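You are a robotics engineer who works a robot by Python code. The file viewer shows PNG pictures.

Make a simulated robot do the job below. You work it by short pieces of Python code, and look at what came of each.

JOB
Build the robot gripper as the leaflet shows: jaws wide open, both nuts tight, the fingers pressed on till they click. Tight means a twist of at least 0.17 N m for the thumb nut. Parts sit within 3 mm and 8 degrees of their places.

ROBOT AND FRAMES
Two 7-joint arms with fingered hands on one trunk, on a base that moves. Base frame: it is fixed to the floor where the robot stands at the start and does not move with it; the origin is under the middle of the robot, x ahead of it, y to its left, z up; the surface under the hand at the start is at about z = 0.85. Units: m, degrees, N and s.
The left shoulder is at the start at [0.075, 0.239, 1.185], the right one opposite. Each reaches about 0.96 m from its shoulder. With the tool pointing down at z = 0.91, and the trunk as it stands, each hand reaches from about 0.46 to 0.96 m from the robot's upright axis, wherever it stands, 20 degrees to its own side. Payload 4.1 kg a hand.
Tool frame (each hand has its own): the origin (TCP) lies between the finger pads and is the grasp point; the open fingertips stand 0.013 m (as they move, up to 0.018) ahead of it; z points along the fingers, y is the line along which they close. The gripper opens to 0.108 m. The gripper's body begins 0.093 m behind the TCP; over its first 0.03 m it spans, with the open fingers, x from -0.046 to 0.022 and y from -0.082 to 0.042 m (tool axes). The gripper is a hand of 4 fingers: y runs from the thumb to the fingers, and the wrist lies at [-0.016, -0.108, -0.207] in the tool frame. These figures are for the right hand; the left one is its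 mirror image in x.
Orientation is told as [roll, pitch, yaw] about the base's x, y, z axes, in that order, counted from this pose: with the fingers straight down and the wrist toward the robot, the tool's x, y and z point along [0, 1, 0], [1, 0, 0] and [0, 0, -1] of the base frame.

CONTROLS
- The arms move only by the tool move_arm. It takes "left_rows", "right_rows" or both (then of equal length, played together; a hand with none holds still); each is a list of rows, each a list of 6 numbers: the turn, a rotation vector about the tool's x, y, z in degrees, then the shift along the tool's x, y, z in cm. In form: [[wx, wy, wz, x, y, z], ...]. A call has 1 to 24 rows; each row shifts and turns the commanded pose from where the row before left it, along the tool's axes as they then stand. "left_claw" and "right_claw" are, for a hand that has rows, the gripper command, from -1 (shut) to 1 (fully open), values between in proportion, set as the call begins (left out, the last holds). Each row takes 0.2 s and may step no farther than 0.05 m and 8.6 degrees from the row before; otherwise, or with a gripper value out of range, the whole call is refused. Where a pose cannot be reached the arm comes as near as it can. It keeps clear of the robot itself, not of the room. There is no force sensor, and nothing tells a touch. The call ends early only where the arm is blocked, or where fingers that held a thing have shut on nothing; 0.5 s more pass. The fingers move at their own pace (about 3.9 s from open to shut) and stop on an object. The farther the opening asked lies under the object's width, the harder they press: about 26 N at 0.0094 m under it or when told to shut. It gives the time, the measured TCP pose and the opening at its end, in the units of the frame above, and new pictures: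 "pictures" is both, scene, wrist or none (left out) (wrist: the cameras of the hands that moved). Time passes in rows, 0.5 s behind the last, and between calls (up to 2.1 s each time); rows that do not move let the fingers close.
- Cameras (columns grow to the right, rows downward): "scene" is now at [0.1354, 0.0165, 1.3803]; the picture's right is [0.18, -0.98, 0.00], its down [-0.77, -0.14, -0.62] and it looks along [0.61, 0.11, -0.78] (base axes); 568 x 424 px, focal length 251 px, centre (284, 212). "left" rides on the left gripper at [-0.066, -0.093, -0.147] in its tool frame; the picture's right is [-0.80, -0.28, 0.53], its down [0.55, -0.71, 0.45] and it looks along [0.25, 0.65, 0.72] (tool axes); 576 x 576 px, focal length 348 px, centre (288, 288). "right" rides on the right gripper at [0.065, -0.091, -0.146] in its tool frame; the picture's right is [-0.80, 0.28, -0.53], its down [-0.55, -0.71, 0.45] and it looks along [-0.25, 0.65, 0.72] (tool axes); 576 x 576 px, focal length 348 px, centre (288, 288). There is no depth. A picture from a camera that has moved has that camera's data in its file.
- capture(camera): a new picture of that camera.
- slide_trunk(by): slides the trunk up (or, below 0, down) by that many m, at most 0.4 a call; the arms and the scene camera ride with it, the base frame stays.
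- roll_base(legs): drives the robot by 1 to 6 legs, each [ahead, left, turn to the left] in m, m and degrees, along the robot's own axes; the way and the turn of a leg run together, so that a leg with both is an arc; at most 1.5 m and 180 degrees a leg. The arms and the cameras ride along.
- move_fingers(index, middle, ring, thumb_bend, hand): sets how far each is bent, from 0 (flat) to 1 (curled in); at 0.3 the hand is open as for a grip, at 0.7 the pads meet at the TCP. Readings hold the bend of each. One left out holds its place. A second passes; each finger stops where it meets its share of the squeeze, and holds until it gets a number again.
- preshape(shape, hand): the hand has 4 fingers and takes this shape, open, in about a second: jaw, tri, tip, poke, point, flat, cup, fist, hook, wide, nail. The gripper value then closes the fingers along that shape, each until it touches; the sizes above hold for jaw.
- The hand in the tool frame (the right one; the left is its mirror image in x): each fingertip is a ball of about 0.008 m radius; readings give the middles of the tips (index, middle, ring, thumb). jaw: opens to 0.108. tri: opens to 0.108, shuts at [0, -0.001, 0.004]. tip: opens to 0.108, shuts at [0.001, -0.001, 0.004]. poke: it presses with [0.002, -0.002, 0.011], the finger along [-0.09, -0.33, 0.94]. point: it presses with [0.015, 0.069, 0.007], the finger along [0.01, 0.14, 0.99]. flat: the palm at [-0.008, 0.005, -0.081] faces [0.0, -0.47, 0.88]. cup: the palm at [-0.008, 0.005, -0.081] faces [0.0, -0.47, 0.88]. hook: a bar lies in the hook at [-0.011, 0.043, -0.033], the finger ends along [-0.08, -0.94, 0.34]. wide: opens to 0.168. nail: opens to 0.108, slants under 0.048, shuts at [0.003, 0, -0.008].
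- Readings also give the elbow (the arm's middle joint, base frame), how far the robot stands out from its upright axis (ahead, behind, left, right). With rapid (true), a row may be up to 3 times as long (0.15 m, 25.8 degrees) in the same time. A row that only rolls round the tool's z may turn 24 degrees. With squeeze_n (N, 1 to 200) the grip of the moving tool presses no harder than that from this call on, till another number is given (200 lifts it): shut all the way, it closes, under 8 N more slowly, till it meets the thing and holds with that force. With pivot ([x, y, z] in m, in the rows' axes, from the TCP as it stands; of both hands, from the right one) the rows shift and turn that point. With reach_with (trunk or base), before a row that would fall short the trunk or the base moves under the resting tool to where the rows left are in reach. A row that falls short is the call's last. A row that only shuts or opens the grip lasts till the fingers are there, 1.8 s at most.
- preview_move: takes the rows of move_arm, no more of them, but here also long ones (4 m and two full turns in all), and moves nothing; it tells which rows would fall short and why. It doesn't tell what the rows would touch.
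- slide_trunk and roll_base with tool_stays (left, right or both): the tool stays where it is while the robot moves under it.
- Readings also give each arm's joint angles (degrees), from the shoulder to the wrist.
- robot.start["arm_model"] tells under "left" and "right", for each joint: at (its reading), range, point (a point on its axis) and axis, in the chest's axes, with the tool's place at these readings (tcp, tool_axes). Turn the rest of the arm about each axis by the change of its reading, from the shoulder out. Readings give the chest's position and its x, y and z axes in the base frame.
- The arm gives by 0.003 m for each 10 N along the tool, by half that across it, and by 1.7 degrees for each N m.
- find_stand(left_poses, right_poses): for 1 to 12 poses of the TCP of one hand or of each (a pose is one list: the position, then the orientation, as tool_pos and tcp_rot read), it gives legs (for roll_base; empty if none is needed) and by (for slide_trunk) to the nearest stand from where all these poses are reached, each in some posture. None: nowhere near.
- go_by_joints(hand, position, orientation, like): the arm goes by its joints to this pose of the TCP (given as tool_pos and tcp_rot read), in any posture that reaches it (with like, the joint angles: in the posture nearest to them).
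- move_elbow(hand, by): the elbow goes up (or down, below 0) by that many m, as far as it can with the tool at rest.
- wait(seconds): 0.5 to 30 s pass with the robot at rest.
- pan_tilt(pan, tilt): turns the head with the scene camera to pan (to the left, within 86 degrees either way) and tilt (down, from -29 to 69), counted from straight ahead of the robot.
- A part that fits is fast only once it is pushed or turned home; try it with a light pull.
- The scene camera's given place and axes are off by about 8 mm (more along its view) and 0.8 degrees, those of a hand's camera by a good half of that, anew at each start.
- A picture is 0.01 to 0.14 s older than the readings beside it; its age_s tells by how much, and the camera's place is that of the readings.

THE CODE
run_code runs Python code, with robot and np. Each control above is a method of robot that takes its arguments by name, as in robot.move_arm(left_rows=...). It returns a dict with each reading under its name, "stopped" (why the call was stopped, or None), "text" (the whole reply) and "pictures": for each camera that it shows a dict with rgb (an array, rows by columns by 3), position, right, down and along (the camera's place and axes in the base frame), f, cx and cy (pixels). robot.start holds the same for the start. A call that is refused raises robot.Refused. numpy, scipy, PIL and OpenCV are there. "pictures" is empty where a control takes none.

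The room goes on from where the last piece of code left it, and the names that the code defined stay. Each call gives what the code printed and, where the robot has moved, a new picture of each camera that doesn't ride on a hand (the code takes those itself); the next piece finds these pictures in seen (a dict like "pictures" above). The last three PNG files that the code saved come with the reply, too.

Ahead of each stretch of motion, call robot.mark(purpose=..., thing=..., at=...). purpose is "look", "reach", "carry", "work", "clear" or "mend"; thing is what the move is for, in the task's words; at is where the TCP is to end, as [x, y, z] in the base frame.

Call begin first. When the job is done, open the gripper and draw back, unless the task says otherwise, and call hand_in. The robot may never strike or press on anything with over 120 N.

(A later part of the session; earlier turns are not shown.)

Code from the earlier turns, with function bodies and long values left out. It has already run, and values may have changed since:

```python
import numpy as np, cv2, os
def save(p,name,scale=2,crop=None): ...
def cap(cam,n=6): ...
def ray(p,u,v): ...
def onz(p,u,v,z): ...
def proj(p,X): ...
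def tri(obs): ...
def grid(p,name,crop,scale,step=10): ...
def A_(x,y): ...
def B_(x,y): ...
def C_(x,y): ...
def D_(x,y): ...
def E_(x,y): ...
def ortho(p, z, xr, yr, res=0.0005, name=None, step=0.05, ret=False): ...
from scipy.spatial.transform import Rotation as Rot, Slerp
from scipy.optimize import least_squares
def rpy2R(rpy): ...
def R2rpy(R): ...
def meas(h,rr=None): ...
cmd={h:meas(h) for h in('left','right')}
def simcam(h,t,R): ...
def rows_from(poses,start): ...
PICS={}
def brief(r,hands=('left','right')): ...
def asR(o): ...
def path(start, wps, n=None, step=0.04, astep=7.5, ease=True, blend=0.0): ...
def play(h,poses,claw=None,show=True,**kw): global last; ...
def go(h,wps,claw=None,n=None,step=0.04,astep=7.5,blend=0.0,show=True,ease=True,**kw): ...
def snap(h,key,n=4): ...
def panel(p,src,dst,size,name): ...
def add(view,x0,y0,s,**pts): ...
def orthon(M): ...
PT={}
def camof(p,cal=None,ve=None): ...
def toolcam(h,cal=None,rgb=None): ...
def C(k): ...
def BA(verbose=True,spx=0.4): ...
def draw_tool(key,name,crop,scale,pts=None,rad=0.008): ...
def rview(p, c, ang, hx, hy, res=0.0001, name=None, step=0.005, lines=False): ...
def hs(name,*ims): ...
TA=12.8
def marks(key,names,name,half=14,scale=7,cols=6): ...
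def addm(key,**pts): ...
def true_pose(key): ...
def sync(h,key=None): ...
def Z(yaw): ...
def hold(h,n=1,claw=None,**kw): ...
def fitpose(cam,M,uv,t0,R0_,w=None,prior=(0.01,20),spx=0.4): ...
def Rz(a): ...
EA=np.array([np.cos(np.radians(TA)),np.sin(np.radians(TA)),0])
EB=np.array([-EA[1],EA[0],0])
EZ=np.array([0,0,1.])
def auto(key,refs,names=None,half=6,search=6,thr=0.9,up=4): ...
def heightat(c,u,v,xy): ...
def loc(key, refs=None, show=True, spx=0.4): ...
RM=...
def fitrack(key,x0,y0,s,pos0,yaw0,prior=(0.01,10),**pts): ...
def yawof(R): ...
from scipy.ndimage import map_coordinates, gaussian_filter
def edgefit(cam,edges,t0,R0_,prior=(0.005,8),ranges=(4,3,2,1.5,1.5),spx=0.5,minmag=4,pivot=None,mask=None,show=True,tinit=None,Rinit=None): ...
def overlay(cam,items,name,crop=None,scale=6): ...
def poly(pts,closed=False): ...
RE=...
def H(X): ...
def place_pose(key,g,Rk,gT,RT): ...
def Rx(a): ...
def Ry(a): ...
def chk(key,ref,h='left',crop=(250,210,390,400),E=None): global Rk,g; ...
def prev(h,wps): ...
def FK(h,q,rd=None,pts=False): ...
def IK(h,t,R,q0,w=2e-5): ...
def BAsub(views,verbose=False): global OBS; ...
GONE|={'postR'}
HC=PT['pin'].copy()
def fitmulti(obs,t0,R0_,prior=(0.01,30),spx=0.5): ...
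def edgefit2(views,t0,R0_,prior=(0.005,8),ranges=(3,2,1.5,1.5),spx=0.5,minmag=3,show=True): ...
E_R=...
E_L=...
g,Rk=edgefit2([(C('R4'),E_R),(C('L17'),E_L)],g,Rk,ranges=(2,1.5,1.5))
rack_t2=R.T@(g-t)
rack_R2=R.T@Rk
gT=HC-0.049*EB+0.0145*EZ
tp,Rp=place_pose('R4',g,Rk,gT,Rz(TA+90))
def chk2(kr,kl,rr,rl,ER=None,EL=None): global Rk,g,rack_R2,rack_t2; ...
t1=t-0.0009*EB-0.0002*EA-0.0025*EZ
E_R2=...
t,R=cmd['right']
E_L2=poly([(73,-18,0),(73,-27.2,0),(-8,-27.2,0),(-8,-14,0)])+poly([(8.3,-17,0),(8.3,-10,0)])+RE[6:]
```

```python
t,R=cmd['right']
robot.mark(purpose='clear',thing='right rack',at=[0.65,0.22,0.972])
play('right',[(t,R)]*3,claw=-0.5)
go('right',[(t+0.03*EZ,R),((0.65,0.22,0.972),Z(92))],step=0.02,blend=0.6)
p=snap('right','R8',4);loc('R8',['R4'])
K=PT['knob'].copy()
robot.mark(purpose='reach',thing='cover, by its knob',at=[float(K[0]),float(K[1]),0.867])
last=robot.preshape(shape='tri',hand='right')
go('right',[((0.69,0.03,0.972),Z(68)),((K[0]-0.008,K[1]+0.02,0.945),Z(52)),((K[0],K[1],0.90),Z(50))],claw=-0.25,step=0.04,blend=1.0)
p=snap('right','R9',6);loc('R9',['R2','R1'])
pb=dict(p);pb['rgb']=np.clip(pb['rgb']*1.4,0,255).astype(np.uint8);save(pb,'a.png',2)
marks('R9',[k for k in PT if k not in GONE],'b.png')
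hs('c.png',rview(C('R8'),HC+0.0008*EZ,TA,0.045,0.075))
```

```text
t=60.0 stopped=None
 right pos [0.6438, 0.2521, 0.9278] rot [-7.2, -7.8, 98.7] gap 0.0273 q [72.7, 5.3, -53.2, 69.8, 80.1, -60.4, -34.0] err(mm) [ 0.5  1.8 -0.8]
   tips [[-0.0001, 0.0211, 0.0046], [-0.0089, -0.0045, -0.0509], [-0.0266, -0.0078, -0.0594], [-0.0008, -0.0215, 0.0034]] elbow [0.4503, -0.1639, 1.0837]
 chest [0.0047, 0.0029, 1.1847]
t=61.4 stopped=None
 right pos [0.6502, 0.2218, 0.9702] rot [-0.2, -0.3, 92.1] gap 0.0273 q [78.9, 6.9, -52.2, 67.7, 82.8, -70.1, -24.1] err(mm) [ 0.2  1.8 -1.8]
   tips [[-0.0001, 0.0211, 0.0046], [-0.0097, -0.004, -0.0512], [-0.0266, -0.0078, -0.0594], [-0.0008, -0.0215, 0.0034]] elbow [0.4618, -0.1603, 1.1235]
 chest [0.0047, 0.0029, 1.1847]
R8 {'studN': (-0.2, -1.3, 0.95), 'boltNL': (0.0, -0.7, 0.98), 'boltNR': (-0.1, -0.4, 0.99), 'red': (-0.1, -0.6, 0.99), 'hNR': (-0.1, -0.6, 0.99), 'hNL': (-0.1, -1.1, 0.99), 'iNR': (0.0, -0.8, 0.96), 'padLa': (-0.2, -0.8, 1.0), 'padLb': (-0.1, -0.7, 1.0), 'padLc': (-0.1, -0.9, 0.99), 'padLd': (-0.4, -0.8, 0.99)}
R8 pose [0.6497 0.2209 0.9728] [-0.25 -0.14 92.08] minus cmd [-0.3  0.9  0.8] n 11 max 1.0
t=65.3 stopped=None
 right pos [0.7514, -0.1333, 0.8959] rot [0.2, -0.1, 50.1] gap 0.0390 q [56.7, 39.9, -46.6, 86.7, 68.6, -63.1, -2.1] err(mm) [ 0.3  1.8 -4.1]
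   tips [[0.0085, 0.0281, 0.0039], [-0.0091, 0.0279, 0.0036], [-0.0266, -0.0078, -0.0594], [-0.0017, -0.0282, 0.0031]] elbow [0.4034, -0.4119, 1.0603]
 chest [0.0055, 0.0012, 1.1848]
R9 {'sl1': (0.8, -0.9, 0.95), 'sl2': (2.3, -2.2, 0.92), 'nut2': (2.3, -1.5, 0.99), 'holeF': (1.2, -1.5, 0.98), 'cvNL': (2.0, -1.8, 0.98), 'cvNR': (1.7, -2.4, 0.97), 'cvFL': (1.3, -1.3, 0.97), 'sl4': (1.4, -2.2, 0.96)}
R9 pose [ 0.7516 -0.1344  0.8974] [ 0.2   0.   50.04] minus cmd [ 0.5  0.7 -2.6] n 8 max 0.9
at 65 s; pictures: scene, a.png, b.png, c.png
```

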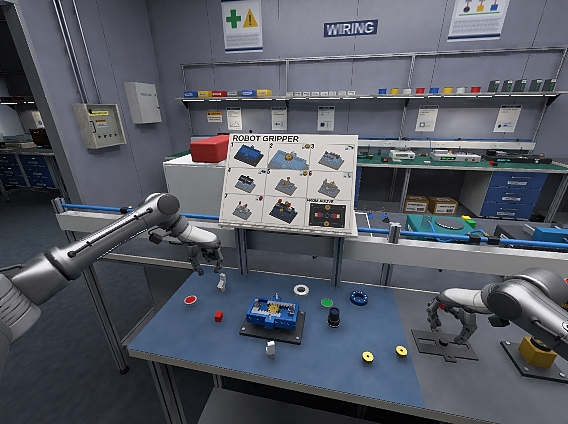

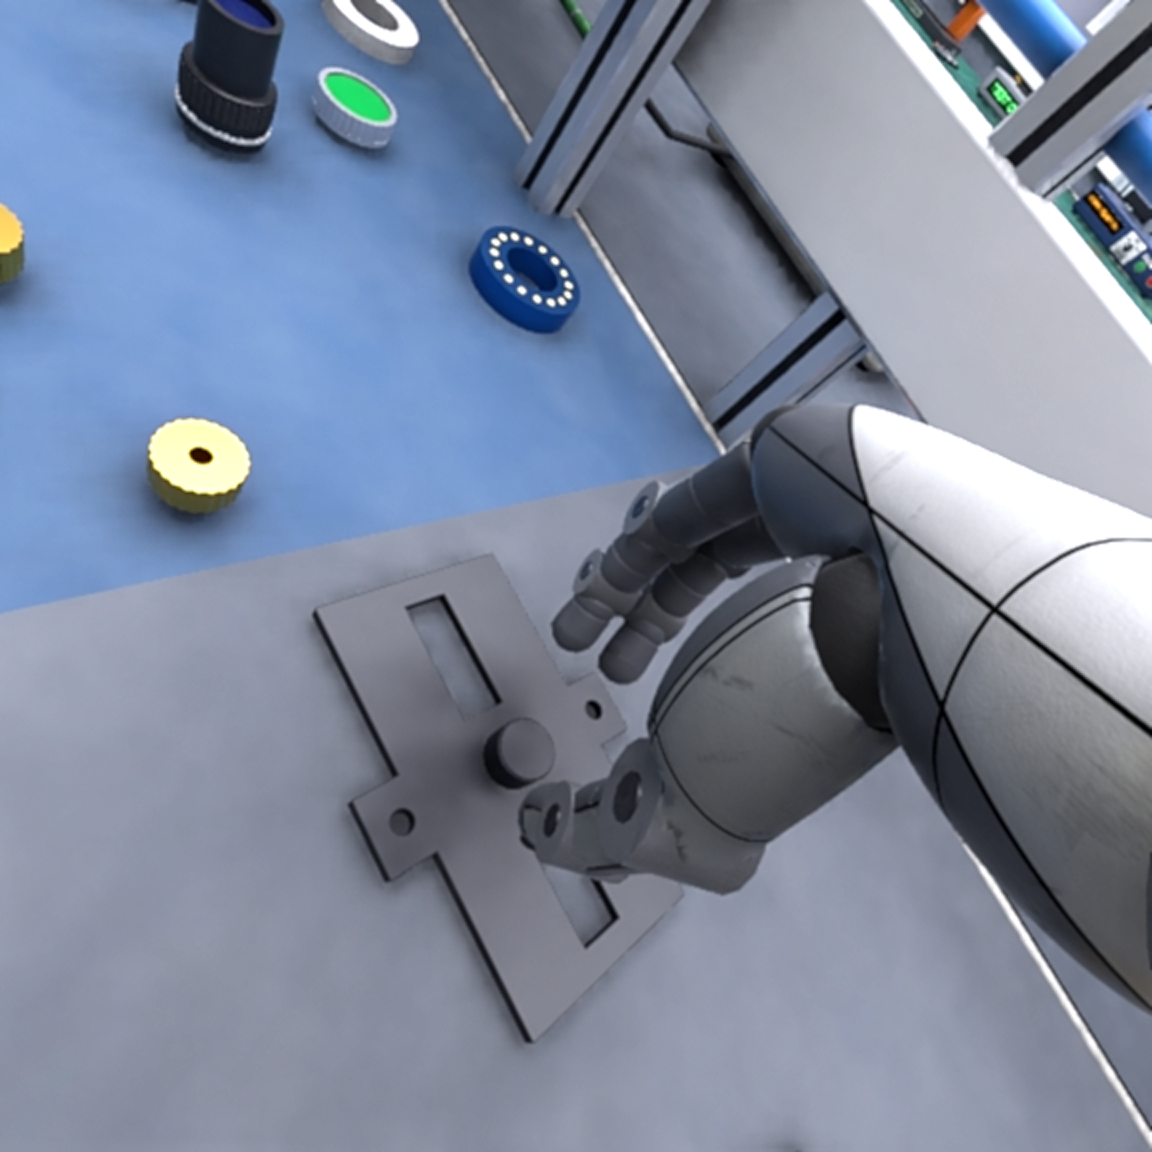

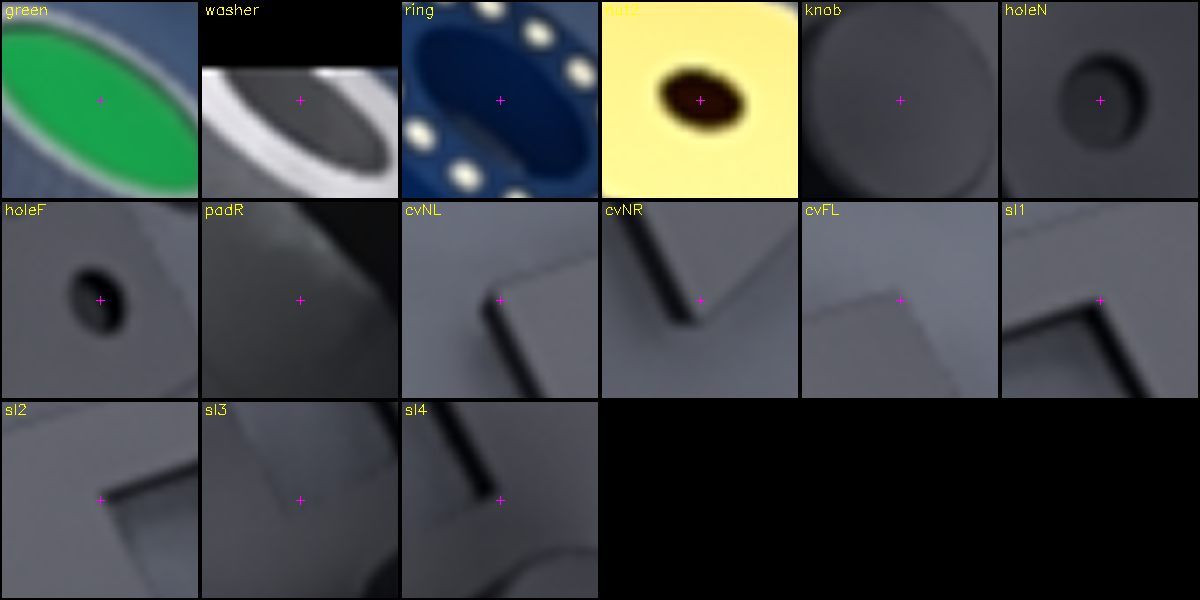

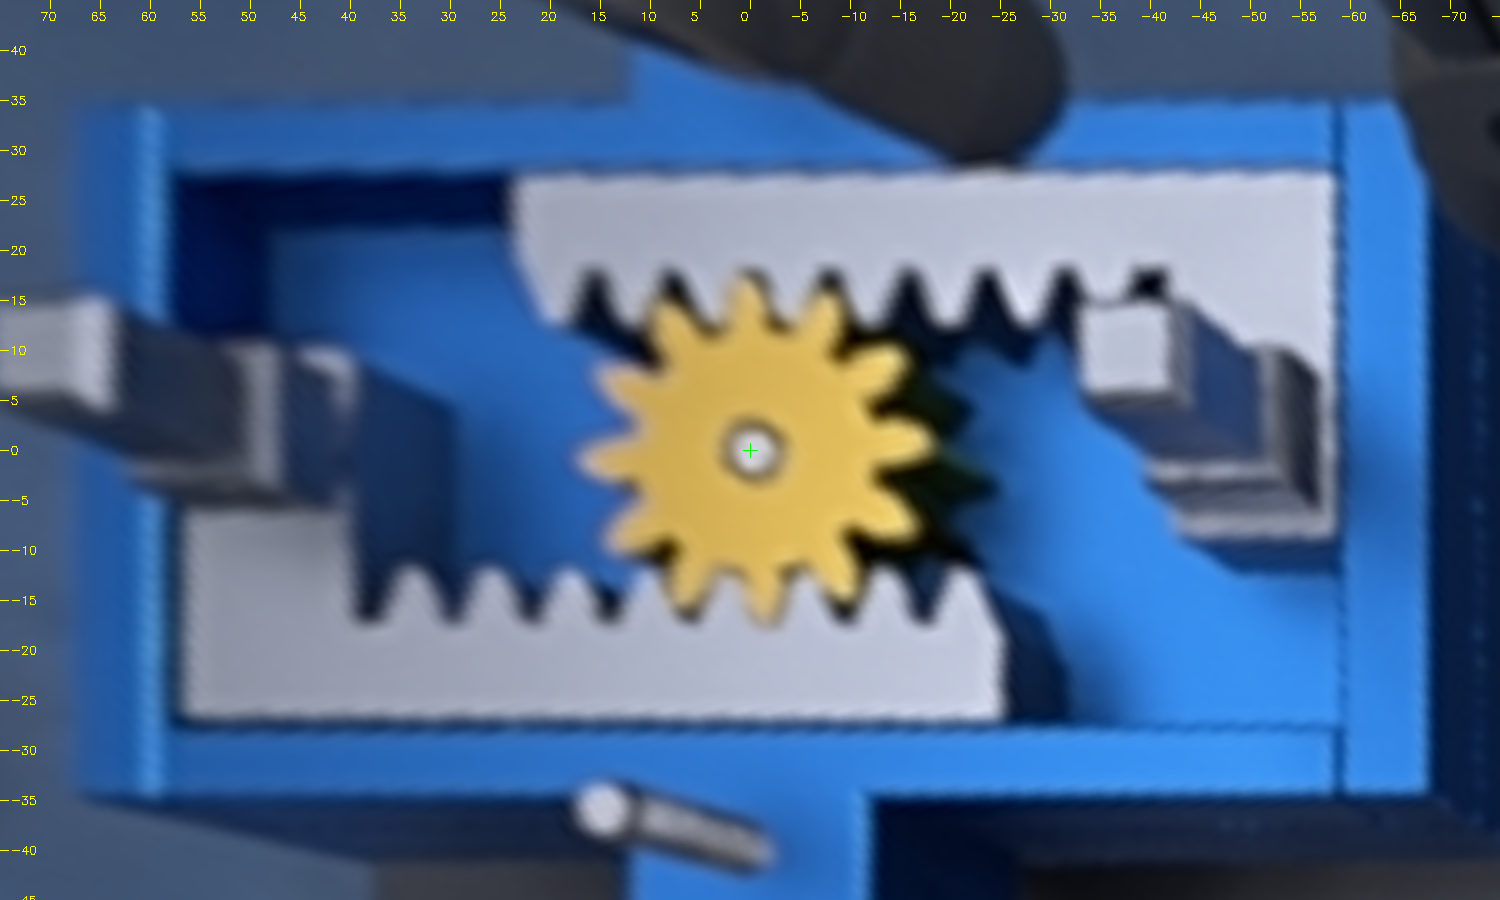

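```python
def circ(cx,cy,z,r,n=16,a0=0,a1=360):
    return poly([(cx+r*np.cos(a),cy+r*np.sin(a),z) for a in np.radians(np.linspace(a0,a1,n+1))])
# cover frame: origin top face centre, x = short axis (toward far ear), y = long axis
CV_all=poly([(35,67.7,0),(-35,67.7,0),(-35,12,0),(-49.5,12,0),(-49.5,-12,0),(-35,-12,0),(-35,-67.7,0),(35,-67.7,0),(35,-12,0),(49.5,-12,0),(49.5,12,0),(35,12,0)],True)+poly([(8,17,0),(8,59,0),(-8,59,0),(-8,17,0)],True)+poly([(8,-17,0),(8,-59,0),(-8,-59,0),(-8,-17,0)],True)+circ(40,0,0,3.7)+circ(-40,0,0,3.7)
Cv0=(PT['holeN']+PT['holeF'])/2;print(PT['holeN'],PT['holeF'],PT['knob'],PT['cvNL'],PT['cvNR'])
Cv0[2]=0.8545
hN=onz(C('R9'),*(np.array(PICS['R9']['org']['holeN'][:2])+np.array([3,2])/7),0.8545);hF=onz(C('R9'),*(np.array(PICS['R9']['org']['holeF'][:2])+np.array([-2,1])/7),0.8545)
Cv=(hN+hF)/2;ycv=np.degrees(np.arctan2(*(hF-hN)[[1,0]]));print(Cv,ycv,np.linalg.norm(hF-hN),heightat(C('R9'),525.5/2,749/2,Cv))
hs('b.png',np.clip(rview(C('R9'),Cv,ycv,0.06,0.075)*1.6,0,255).astype(np.uint8))
sync('right','R9')
Rg=Z(50);tg=Cv-Rg@np.array([-0.0003,0.0008,0]);tg[2]=0.8672
go('right',[(tg+[0,0,0.012],Rg),(tg,Rg)],step=0.014,claw=-0.45)
hold('right',1,claw=-1,squeeze_n=12)
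p=snap('right','R10',6);GONE|={'knob','holeN','holeF','cvNL','cvNR','cvFL','sl1','sl2','sl3','sl4'}
addm('R9',ring=(501,103),green=(100,111));loc('R10',['R9'])
draw_tool('R10','a.png',(170,240,380,500),4)
hs('c.png',np.clip(rview(C('R10'),Cv,ycv,0.06,0.075)*1.6,0,255).astype(np.uint8))
```

```text
[ 0.7117 -0.1455  0.855 ] [ 0.79   -0.1248  0.8538] [ 0.7511 -0.1351  0.8652] [ 0.7013 -0.079   0.8518] [ 0.7368 -0.2087  0.8515]
[ 0.7507 -0.1353  0.8545] 14.956407843824287 0.07974618005386347 [ 0.7506 -0.1351  0.8653]
sync right [ 0.5  0.7 -2.6] [ 0.2   0.   50.04]
t=66.3 stopped=None
 right pos [0.7502, -0.1328, 0.8684] rot [0.2, -0.1, 50.1] gap 0.0296 q [54.7, 38.9, -47.4, 85.7, 67.2, -61.0, -3.1] err(mm) [0.3 3.  1.2]
   tips [[0.0088, 0.0229, 0.0042], [-0.0084, 0.0225, 0.0044], [-0.0266, -0.0078, -0.0594], [-0.0012, -0.0222, 0.0028]] elbow [0.3968, -0.4062, 1.045]
 chest [0.0055, 0.0011, 1.1848]
t=68.0 stopped=None
 right pos [0.7493, -0.1341, 0.8678] rot [0.1, 0.0, 50.1] gap 0.0111 q [54.7, 39.0, -47.4, 85.6, 67.2, -61.0, -3.2] err(mm) [-0.6  1.7  0.6]
   tips [[0.0082, 0.0122, 0.0035], [-0.0097, 0.0137, 0.0044], [-0.0273, -0.0079, -0.064], [0.0004, -0.0153, 0.0031]] elbow [0.3973, -0.4121, 1.0436]
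 chest [0.0044, 0.001, 1.185]
R10 {'nut2': (-3.8, -1.3, 0.99), 'green': (-2.5, -1.2, 0.99)}
R10 pose [ 0.7488 -0.1345  0.8689] [ 0.16 -0.13 50.2 ] minus cmd [-1.1  1.3  1.7] n 2 max 0.8
at 68 s; pictures: scene, b.png, a.png, c.png
```

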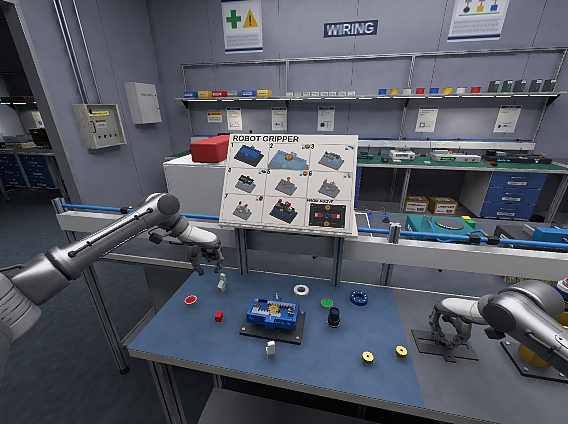

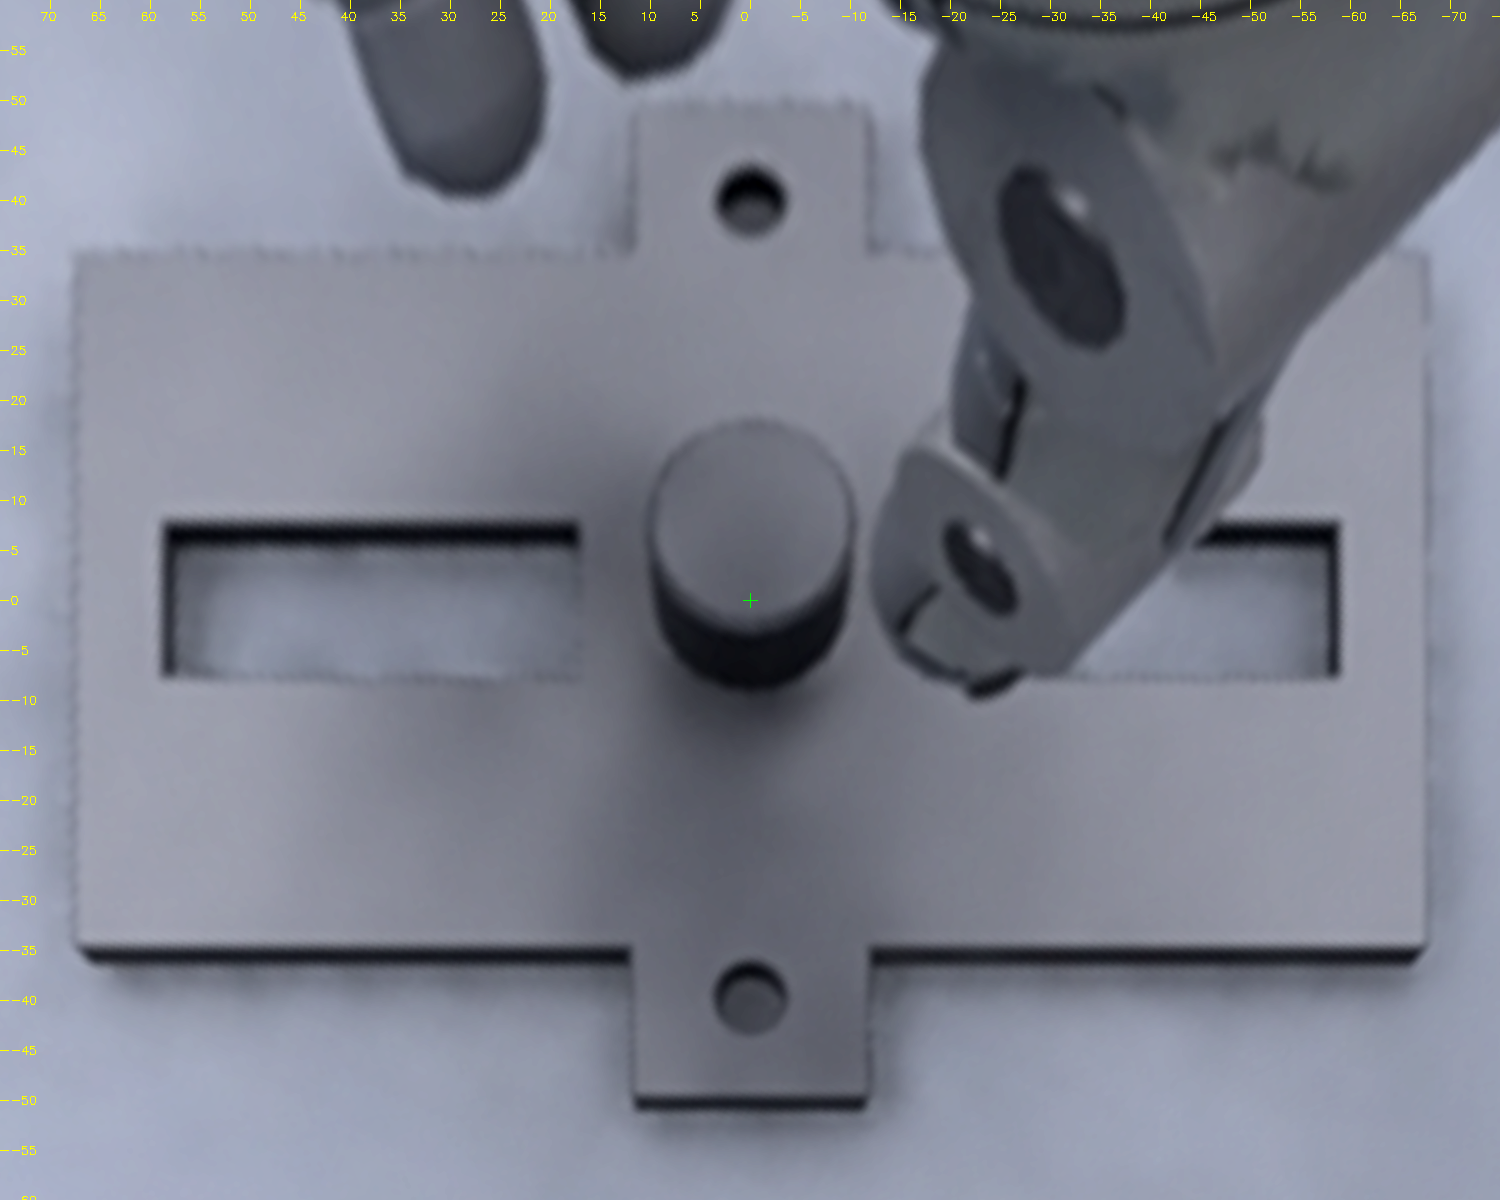

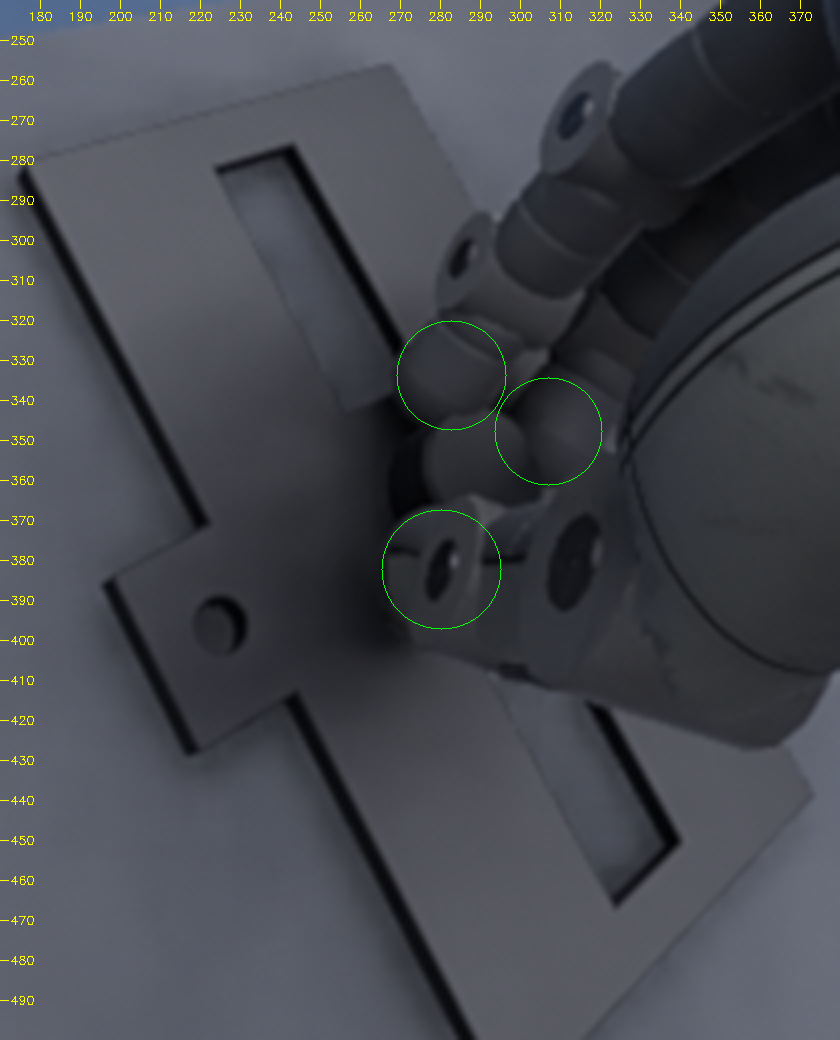

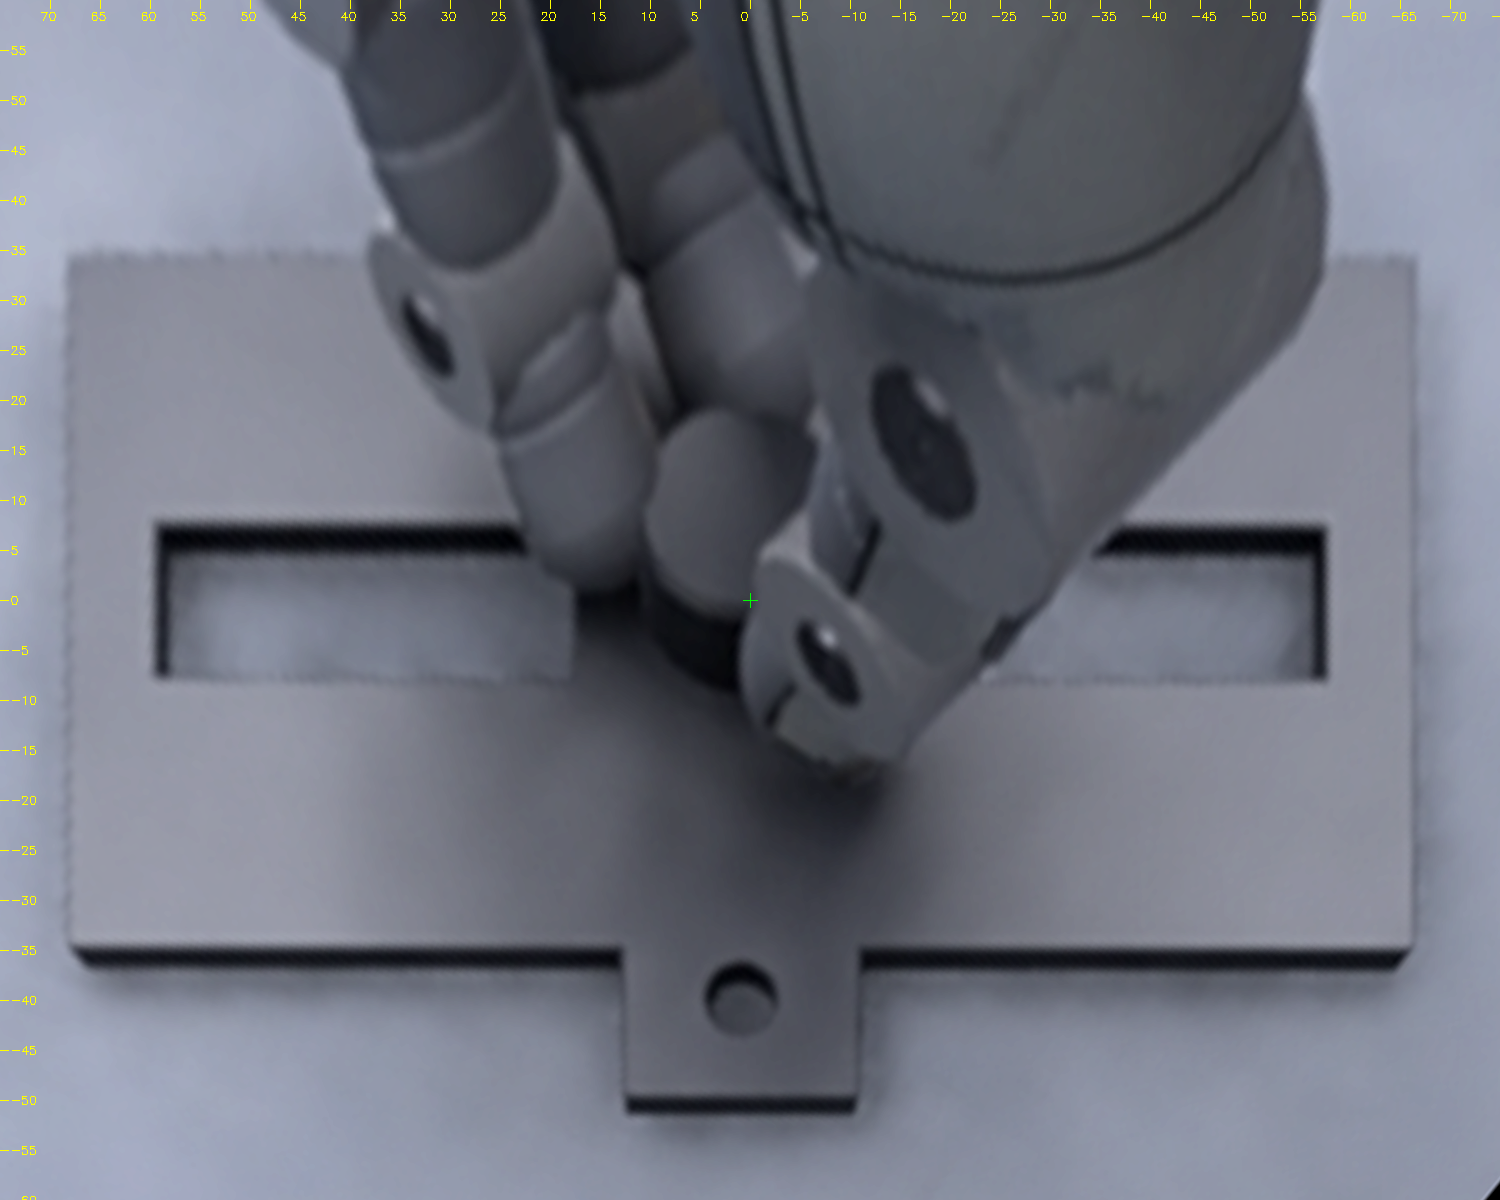

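```python
t,R=true_pose('R10');g=Cv+0.0008*EB;Rk=Rz(ycv-0.1)
CV_R=poly([(35,45,0),(35,67.5,0),(-35,67.5,0)])+poly([(-34.8,66,-3),(-34.8,14,-3)])+poly([(-34.8,-66,-3),(-34.8,-14,-3)])+poly([(-49.7,11,-3),(-49.7,-11,-3)])+poly([(-38,12,0),(-49,12,0)])+poly([(-38,-12,0),(-49,-12,0)])+poly([(-35,-67.5,0),(35,-67.5,0)])+poly([(7.9,26,0),(7.9,58.8,0),(-7.9,58.8,0),(-7.9,20,0)])+poly([(7.9,-38,0),(7.9,-58.8,0),(-7.9,-58.8,0),(-7.9,-28,0)])+circ(-40,0,0,3.7)
g,Rk=edgefit2([(C('R10'),CV_R)],g,Rk,ranges=(2,1.5,1.5),minmag=2)
rack_t2=R.T@(g-t);rack_R2=R.T@Rk;print(rack_t2)
Rp=Rz(TA-yawof(Rk))@cmd['right'][1];tp=HC-Rp@rack_t2;tp[2]=0.958
robot.mark(purpose='carry',thing='cover onto the housing',at=[float(tp[0]),float(tp[1]),0.927])
t0=cmd['right'][0]
go('right',[(t0+[0,0,0.02],Rg),(t0+[-0.015,0.03,0.09],Rg),((0.675,0.08,0.974),Rp),(tp+[0.005,-0.025,0.016],Rp),(tp,Rp)],step=0.03,blend=1.0)
p=snap('right','R11',6);pl=snap('left','L21',6)
loc('L21',['L17']);t,R=loc('R11',['R4','R8','L0'])
g=t+R@rack_t2;Rk=R@rack_R2
overlay(C('R11'),[(CV_R,g,Rk)],'a.png',(100,180,420,576),3);overlay(C('L21'),[(CV_all,g,Rk)],'b.png',(300,20,480,240),6)
marks('R11',[k for k in PT if k not in GONE],'c.png')
```

```text
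edgefit [ 0.7502 -0.1343  0.8542] [ 0.12 -0.54 14.89] sd [0.06 0.04 0.08] [0.08 0.11 0.05] n [(504, 509)] med 0.11
[-0.001   0.001   0.0147]
t=72.4 stopped=None
 right pos [0.6296, 0.297, 0.9582] rot [0.2, -0.3, 48.0] gap 0.0112 q [78.5, -0.8, -62.5, 73.6, 47.7, -68.5, 39.3] err(mm) [ 0.3 -0.8  0.2]
   tips [[0.0082, 0.0122, 0.0035], [-0.0086, 0.0131, 0.0038], [-0.0264, -0.005, -0.071], [0.0004, -0.0153, 0.0031]] elbow [0.4423, -0.1147, 1.1067]
 chest [0.0063, 0.0042, 1.1848]
L21 {'boltNL': (1.4, -0.5, 0.99), 'boltFL': (1.0, -0.4, 0.99), 'hNL': (1.3, -0.6, 0.98), 'iFL': (1.2, -0.5, 0.96), 'padLa': (1.1, -0.3, 1.0), 'washer': (1.0, -0.5, 0.99), 'hFL': (1.2, -0.6, 0.99), 'boltNR': (1.2, -0.6, 0.98)}
L21 pose [0.6256 0.5095 0.9758] [  0.37  -0.23 -49.94] minus cmd [ 0.6 -0.5  0.8] n 8 max 0.5
R11 {'boltNL': (-1.5, 1.1, 0.93), 'boltNR': (-1.5, 2.2, 0.98), 'hNR': (-1.8, 1.6, 0.91), 'padLa': (-2.7, -1.1, 0.96), 'padLb': (-1.4, 0.7, 0.98), 'padLc': (-2.2, 0.5, 0.93), 'hNL': (-0.9, 1.5, 0.92), 'iNR': (-1.8, 2.2, 0.91)}
dropped ['padLa']
R11 pose [0.6283 0.2967 0.9596] [ 0.22 -0.3  48.  ] minus cmd [-1.  -1.1  1.6] n 7 max 0.8
at 72 s; pictures: scene, a.png, b.png, c.png
```

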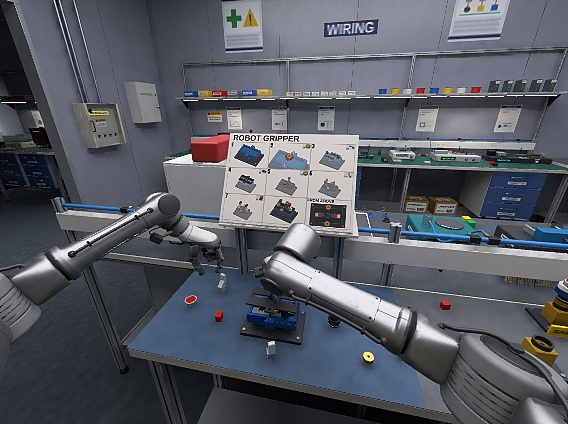

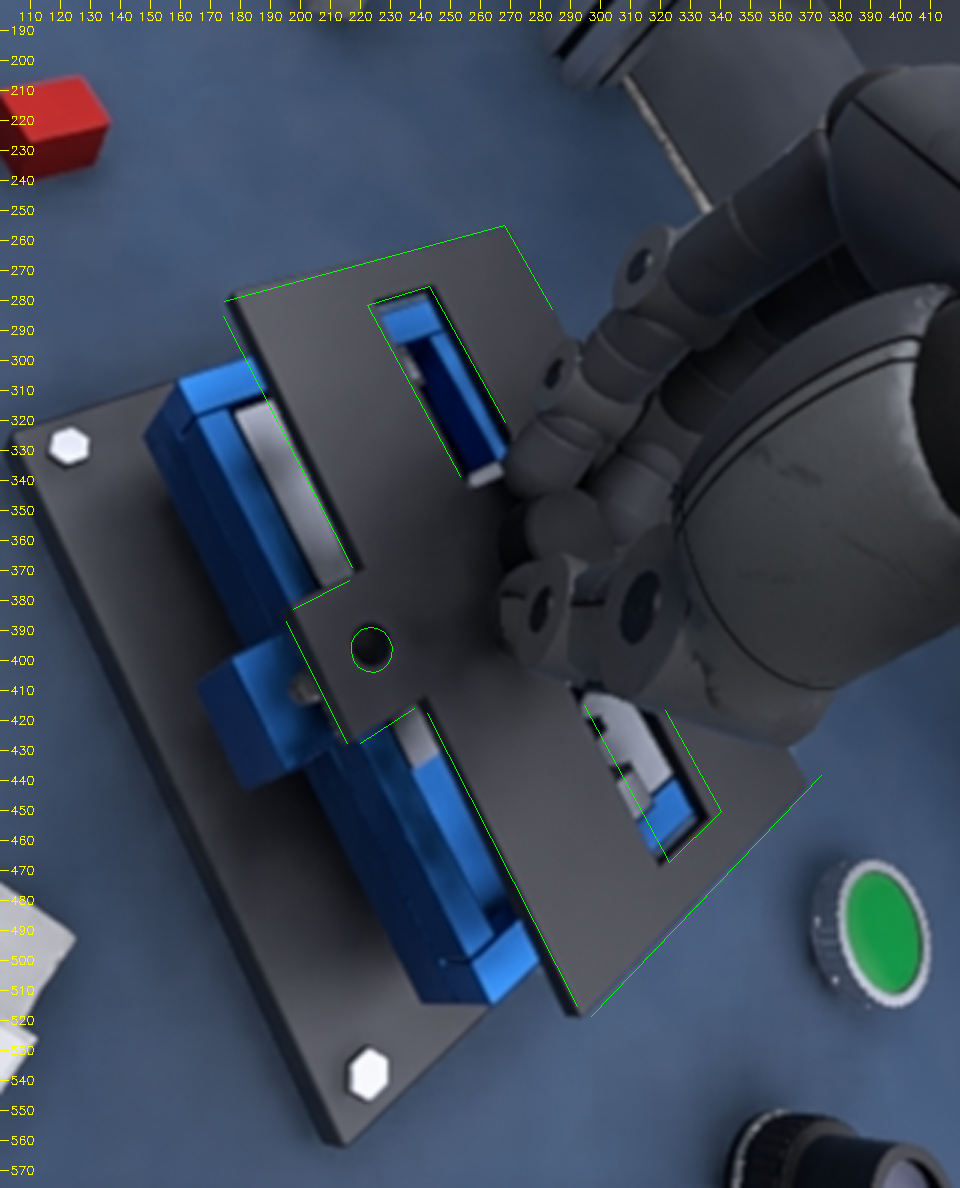

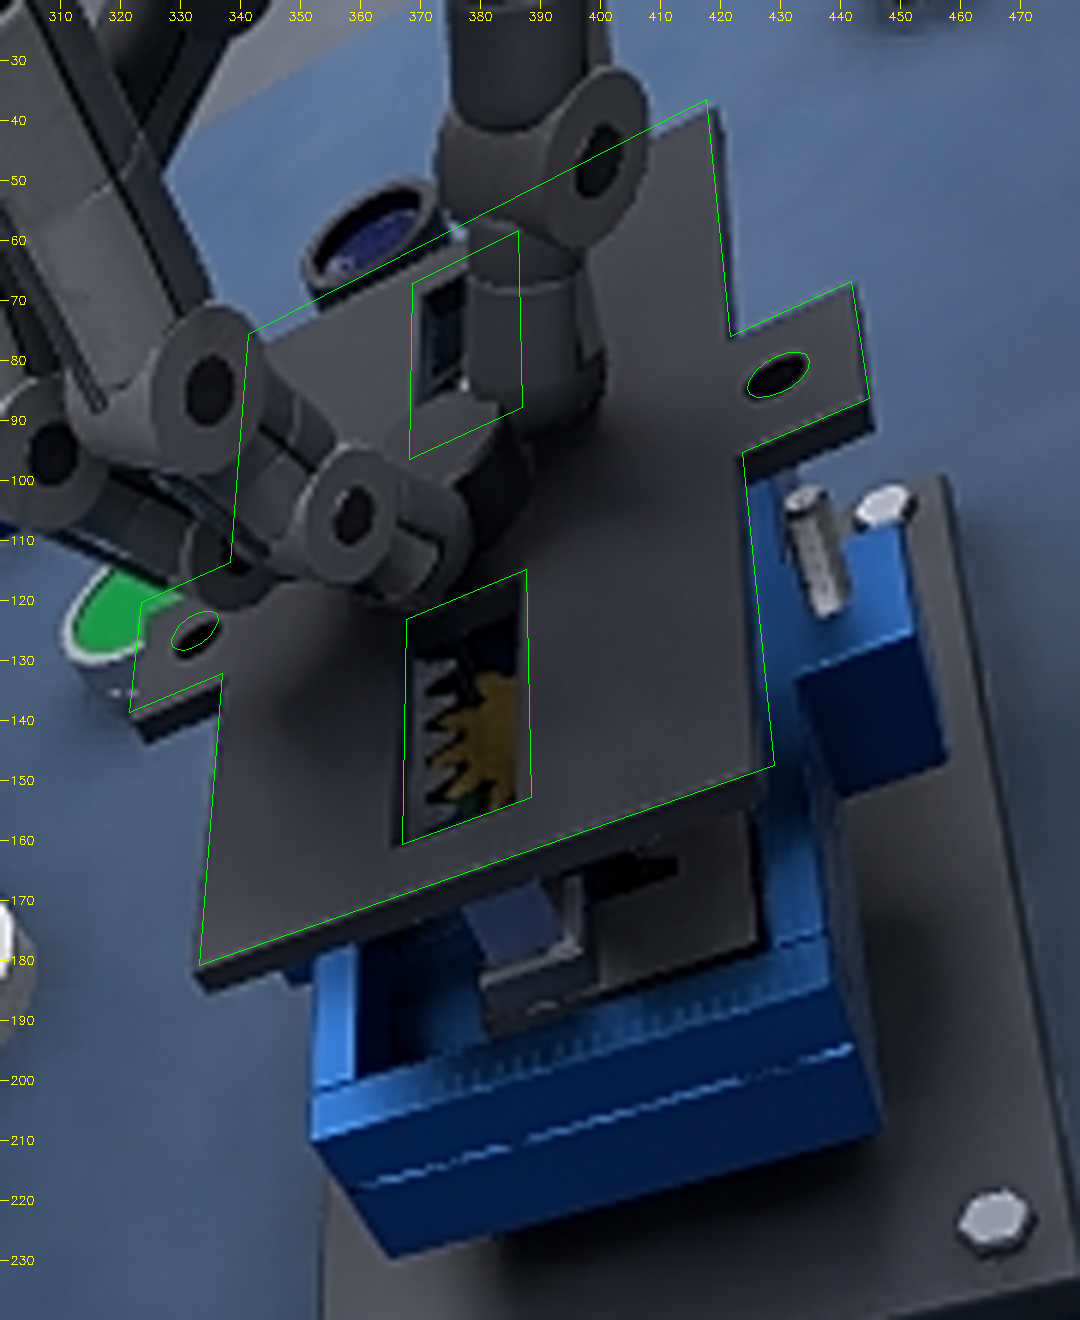

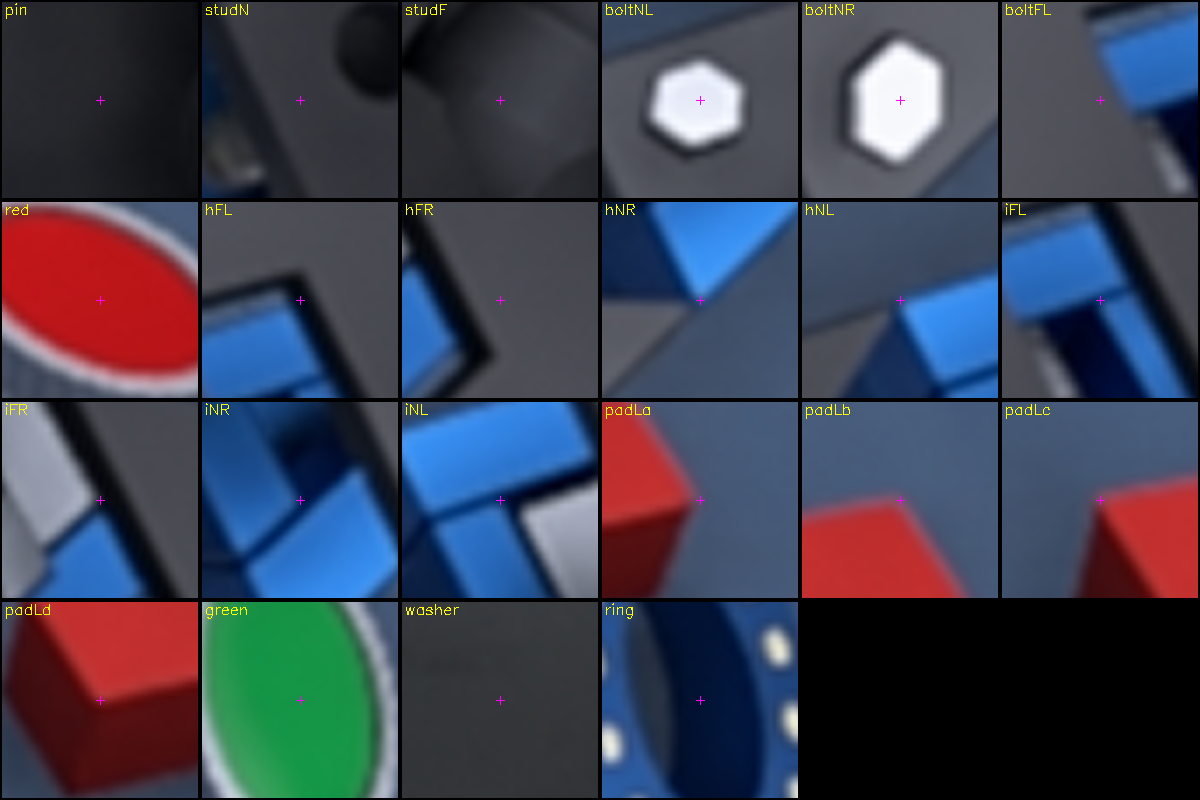

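```python
CV_L=poly([(-27,-67.5,0),(-34.8,-67.5,0)])+poly([(-36,-12,0),(-49.7,-12,0)])+poly([(-34.8,-64,-3),(-34.8,-22,-3)])+poly([(-49.7,-11,-3),(-49.7,12,-3),(-38,12,-3)])+poly([(34.8,20,0),(34.8,67.5,0)])+poly([(49.7,12,-3),(38,12,-3)])+poly([(34.8,67.5,-3),(-10,67.5,-3)])+poly([(33,-67.5,0),(26,-67.5,0)])+poly([(49.7,0,0),(49.7,12,0)])+circ(40,0,0,3.7)+circ(-40,0,0,3.7)
g,Rk=edgefit2([(C('R11'),CV_R),(C('L21'),CV_L)],g,Rk,ranges=(4,3,2,1.5,1.5),minmag=2)
t,R=true_pose('R11');print((R.T@(g-t)-rack_t2)*1000);rack_t2=R.T@(g-t);rack_R2=R.T@Rk
SC=(PT['studN']+PT['studF'])/2;ys=np.degrees(np.arctan2(*(PT['studF']-PT['studN'])[[1,0]]));print(H(PT['studN']),H(PT['studF']),ys)
gT=SC+0.0065*EZ;tp,Rp=place_pose('R11',g,Rk,gT,Rz(ys));print(tp,R2rpy(Rp))
assert np.abs(R2rpy(Rp)[:2]).max()<5
sync('right','R11')
go('right',[(tp+0.006*EZ,Rp),(tp,Rp)],ease=False,step=0.004,astep=2)
def chkcv(kr,kl,rr,rl):
    global g,Rk
    snap('right',kr,4);snap('left',kl,4);t,R=loc(kr,rr);loc(kl,rl)
    g,Rk=edgefit2([(C(kr),CV_R),(C(kl),CV_L)],t+R@rack_t2,R@rack_R2,ranges=(3,2,1.5,1.5),minmag=2)
    print('change in hand',((R.T@(g-t)-rack_t2)*1000).round(1),Rot.from_matrix((R@rack_R2).T@Rk).as_rotvec(degrees=True).round(1))
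    print('holes',H(g+Rk@[-0.04,0,0]),H(g+Rk@[0.04,0,0]))
    overlay(C(kr),[(CV_R,g,Rk)],'a.png',(130,220,400,540),3);overlay(C(kl),[(CV_L,g,Rk)],'b.png',(310,40,470,220),6)
chkcv('R12','L22',['R11'],['L21'])
```

```text
edgefit [0.6289 0.2965 0.9451] [ 1.84  0.19 11.74] sd [0.04 0.03 0.06] [0.05 0.09 0.04] n [(498, 510), (137, 162)] med 0.28
[ 0.3149 -0.7989 -0.227 ]
[-40.    0.   18.1] [40.  -0.  17.7] 12.757852327616074
[0.6299 0.2985 0.9475] [-1.3789  0.6339 49.0182]
sync right [-1.  -1.1  1.6] [ 0.22 -0.3  48.  ]
t=73.7 stopped=None
 right pos [0.6306, 0.3003, 0.9474] rot [-1.5, 0.5, 49.1] gap 0.0107 q [80.9, -0.4, -67.0, 72.1, 50.4, -65.7, 39.9] err(mm) [ 0.7  1.8 -0.1]
   tips [[0.0082, 0.0122, 0.0035], [-0.0086, 0.0131, 0.0038], [-0.0264, -0.005, -0.071], [0.0004, -0.0153, 0.0031]] elbow [0.4472, -0.1066, 1.1171]
 chest [0.0063, 0.0047, 1.1846]
R12 {'boltNL': (2.5, 0.5, 1.0), 'boltNR': (2.5, 0.4, 0.98), 'hNR': (2.9, 0.2, 0.98), 'padLb': (2.1, 0.8, 1.0), 'padLc': (2.3, 1.0, 1.0), 'hNL': (2.7, 0.6, 0.99), 'iNR': (2.7, -0.0, 0.98)}
R12 pose [0.6297 0.2998 0.9486] [-1.39  0.64 48.99] minus cmd [-0.2  1.4  1.1] n 7 max 1.0
L22 {'boltNL': (1.3, -0.5, 0.98), 'boltFL': (1.0, -0.5, 0.98), 'hNL': (1.5, -0.6, 0.96), 'iFL': (1.0, -0.1, 0.91), 'padLa': (1.2, -0.4, 1.0), 'washer': (0.7, -0.3, 1.0), 'hFL': (1.2, -0.7, 0.96)}
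L22 pose [0.6257 0.51   0.9759] [  0.36  -0.27 -49.95] minus cmd [ 0.7 -0.   0.9] n 7 max 0.4
edgefit [0.6304 0.2993 0.9339] [ 0.46 -0.42 12.96] sd [0.05 0.03 0.06] [0.06 0.1  0.04] n [(494, 510), (137, 159)] med 0.35
change in hand [0.1 0.  0.2] [ 0.5 -0.4  0.2]
holes [-40.    1.3  25. ] [40.   1.6 25.6]
at 74 s; pictures: scene, a.png, b.png
```

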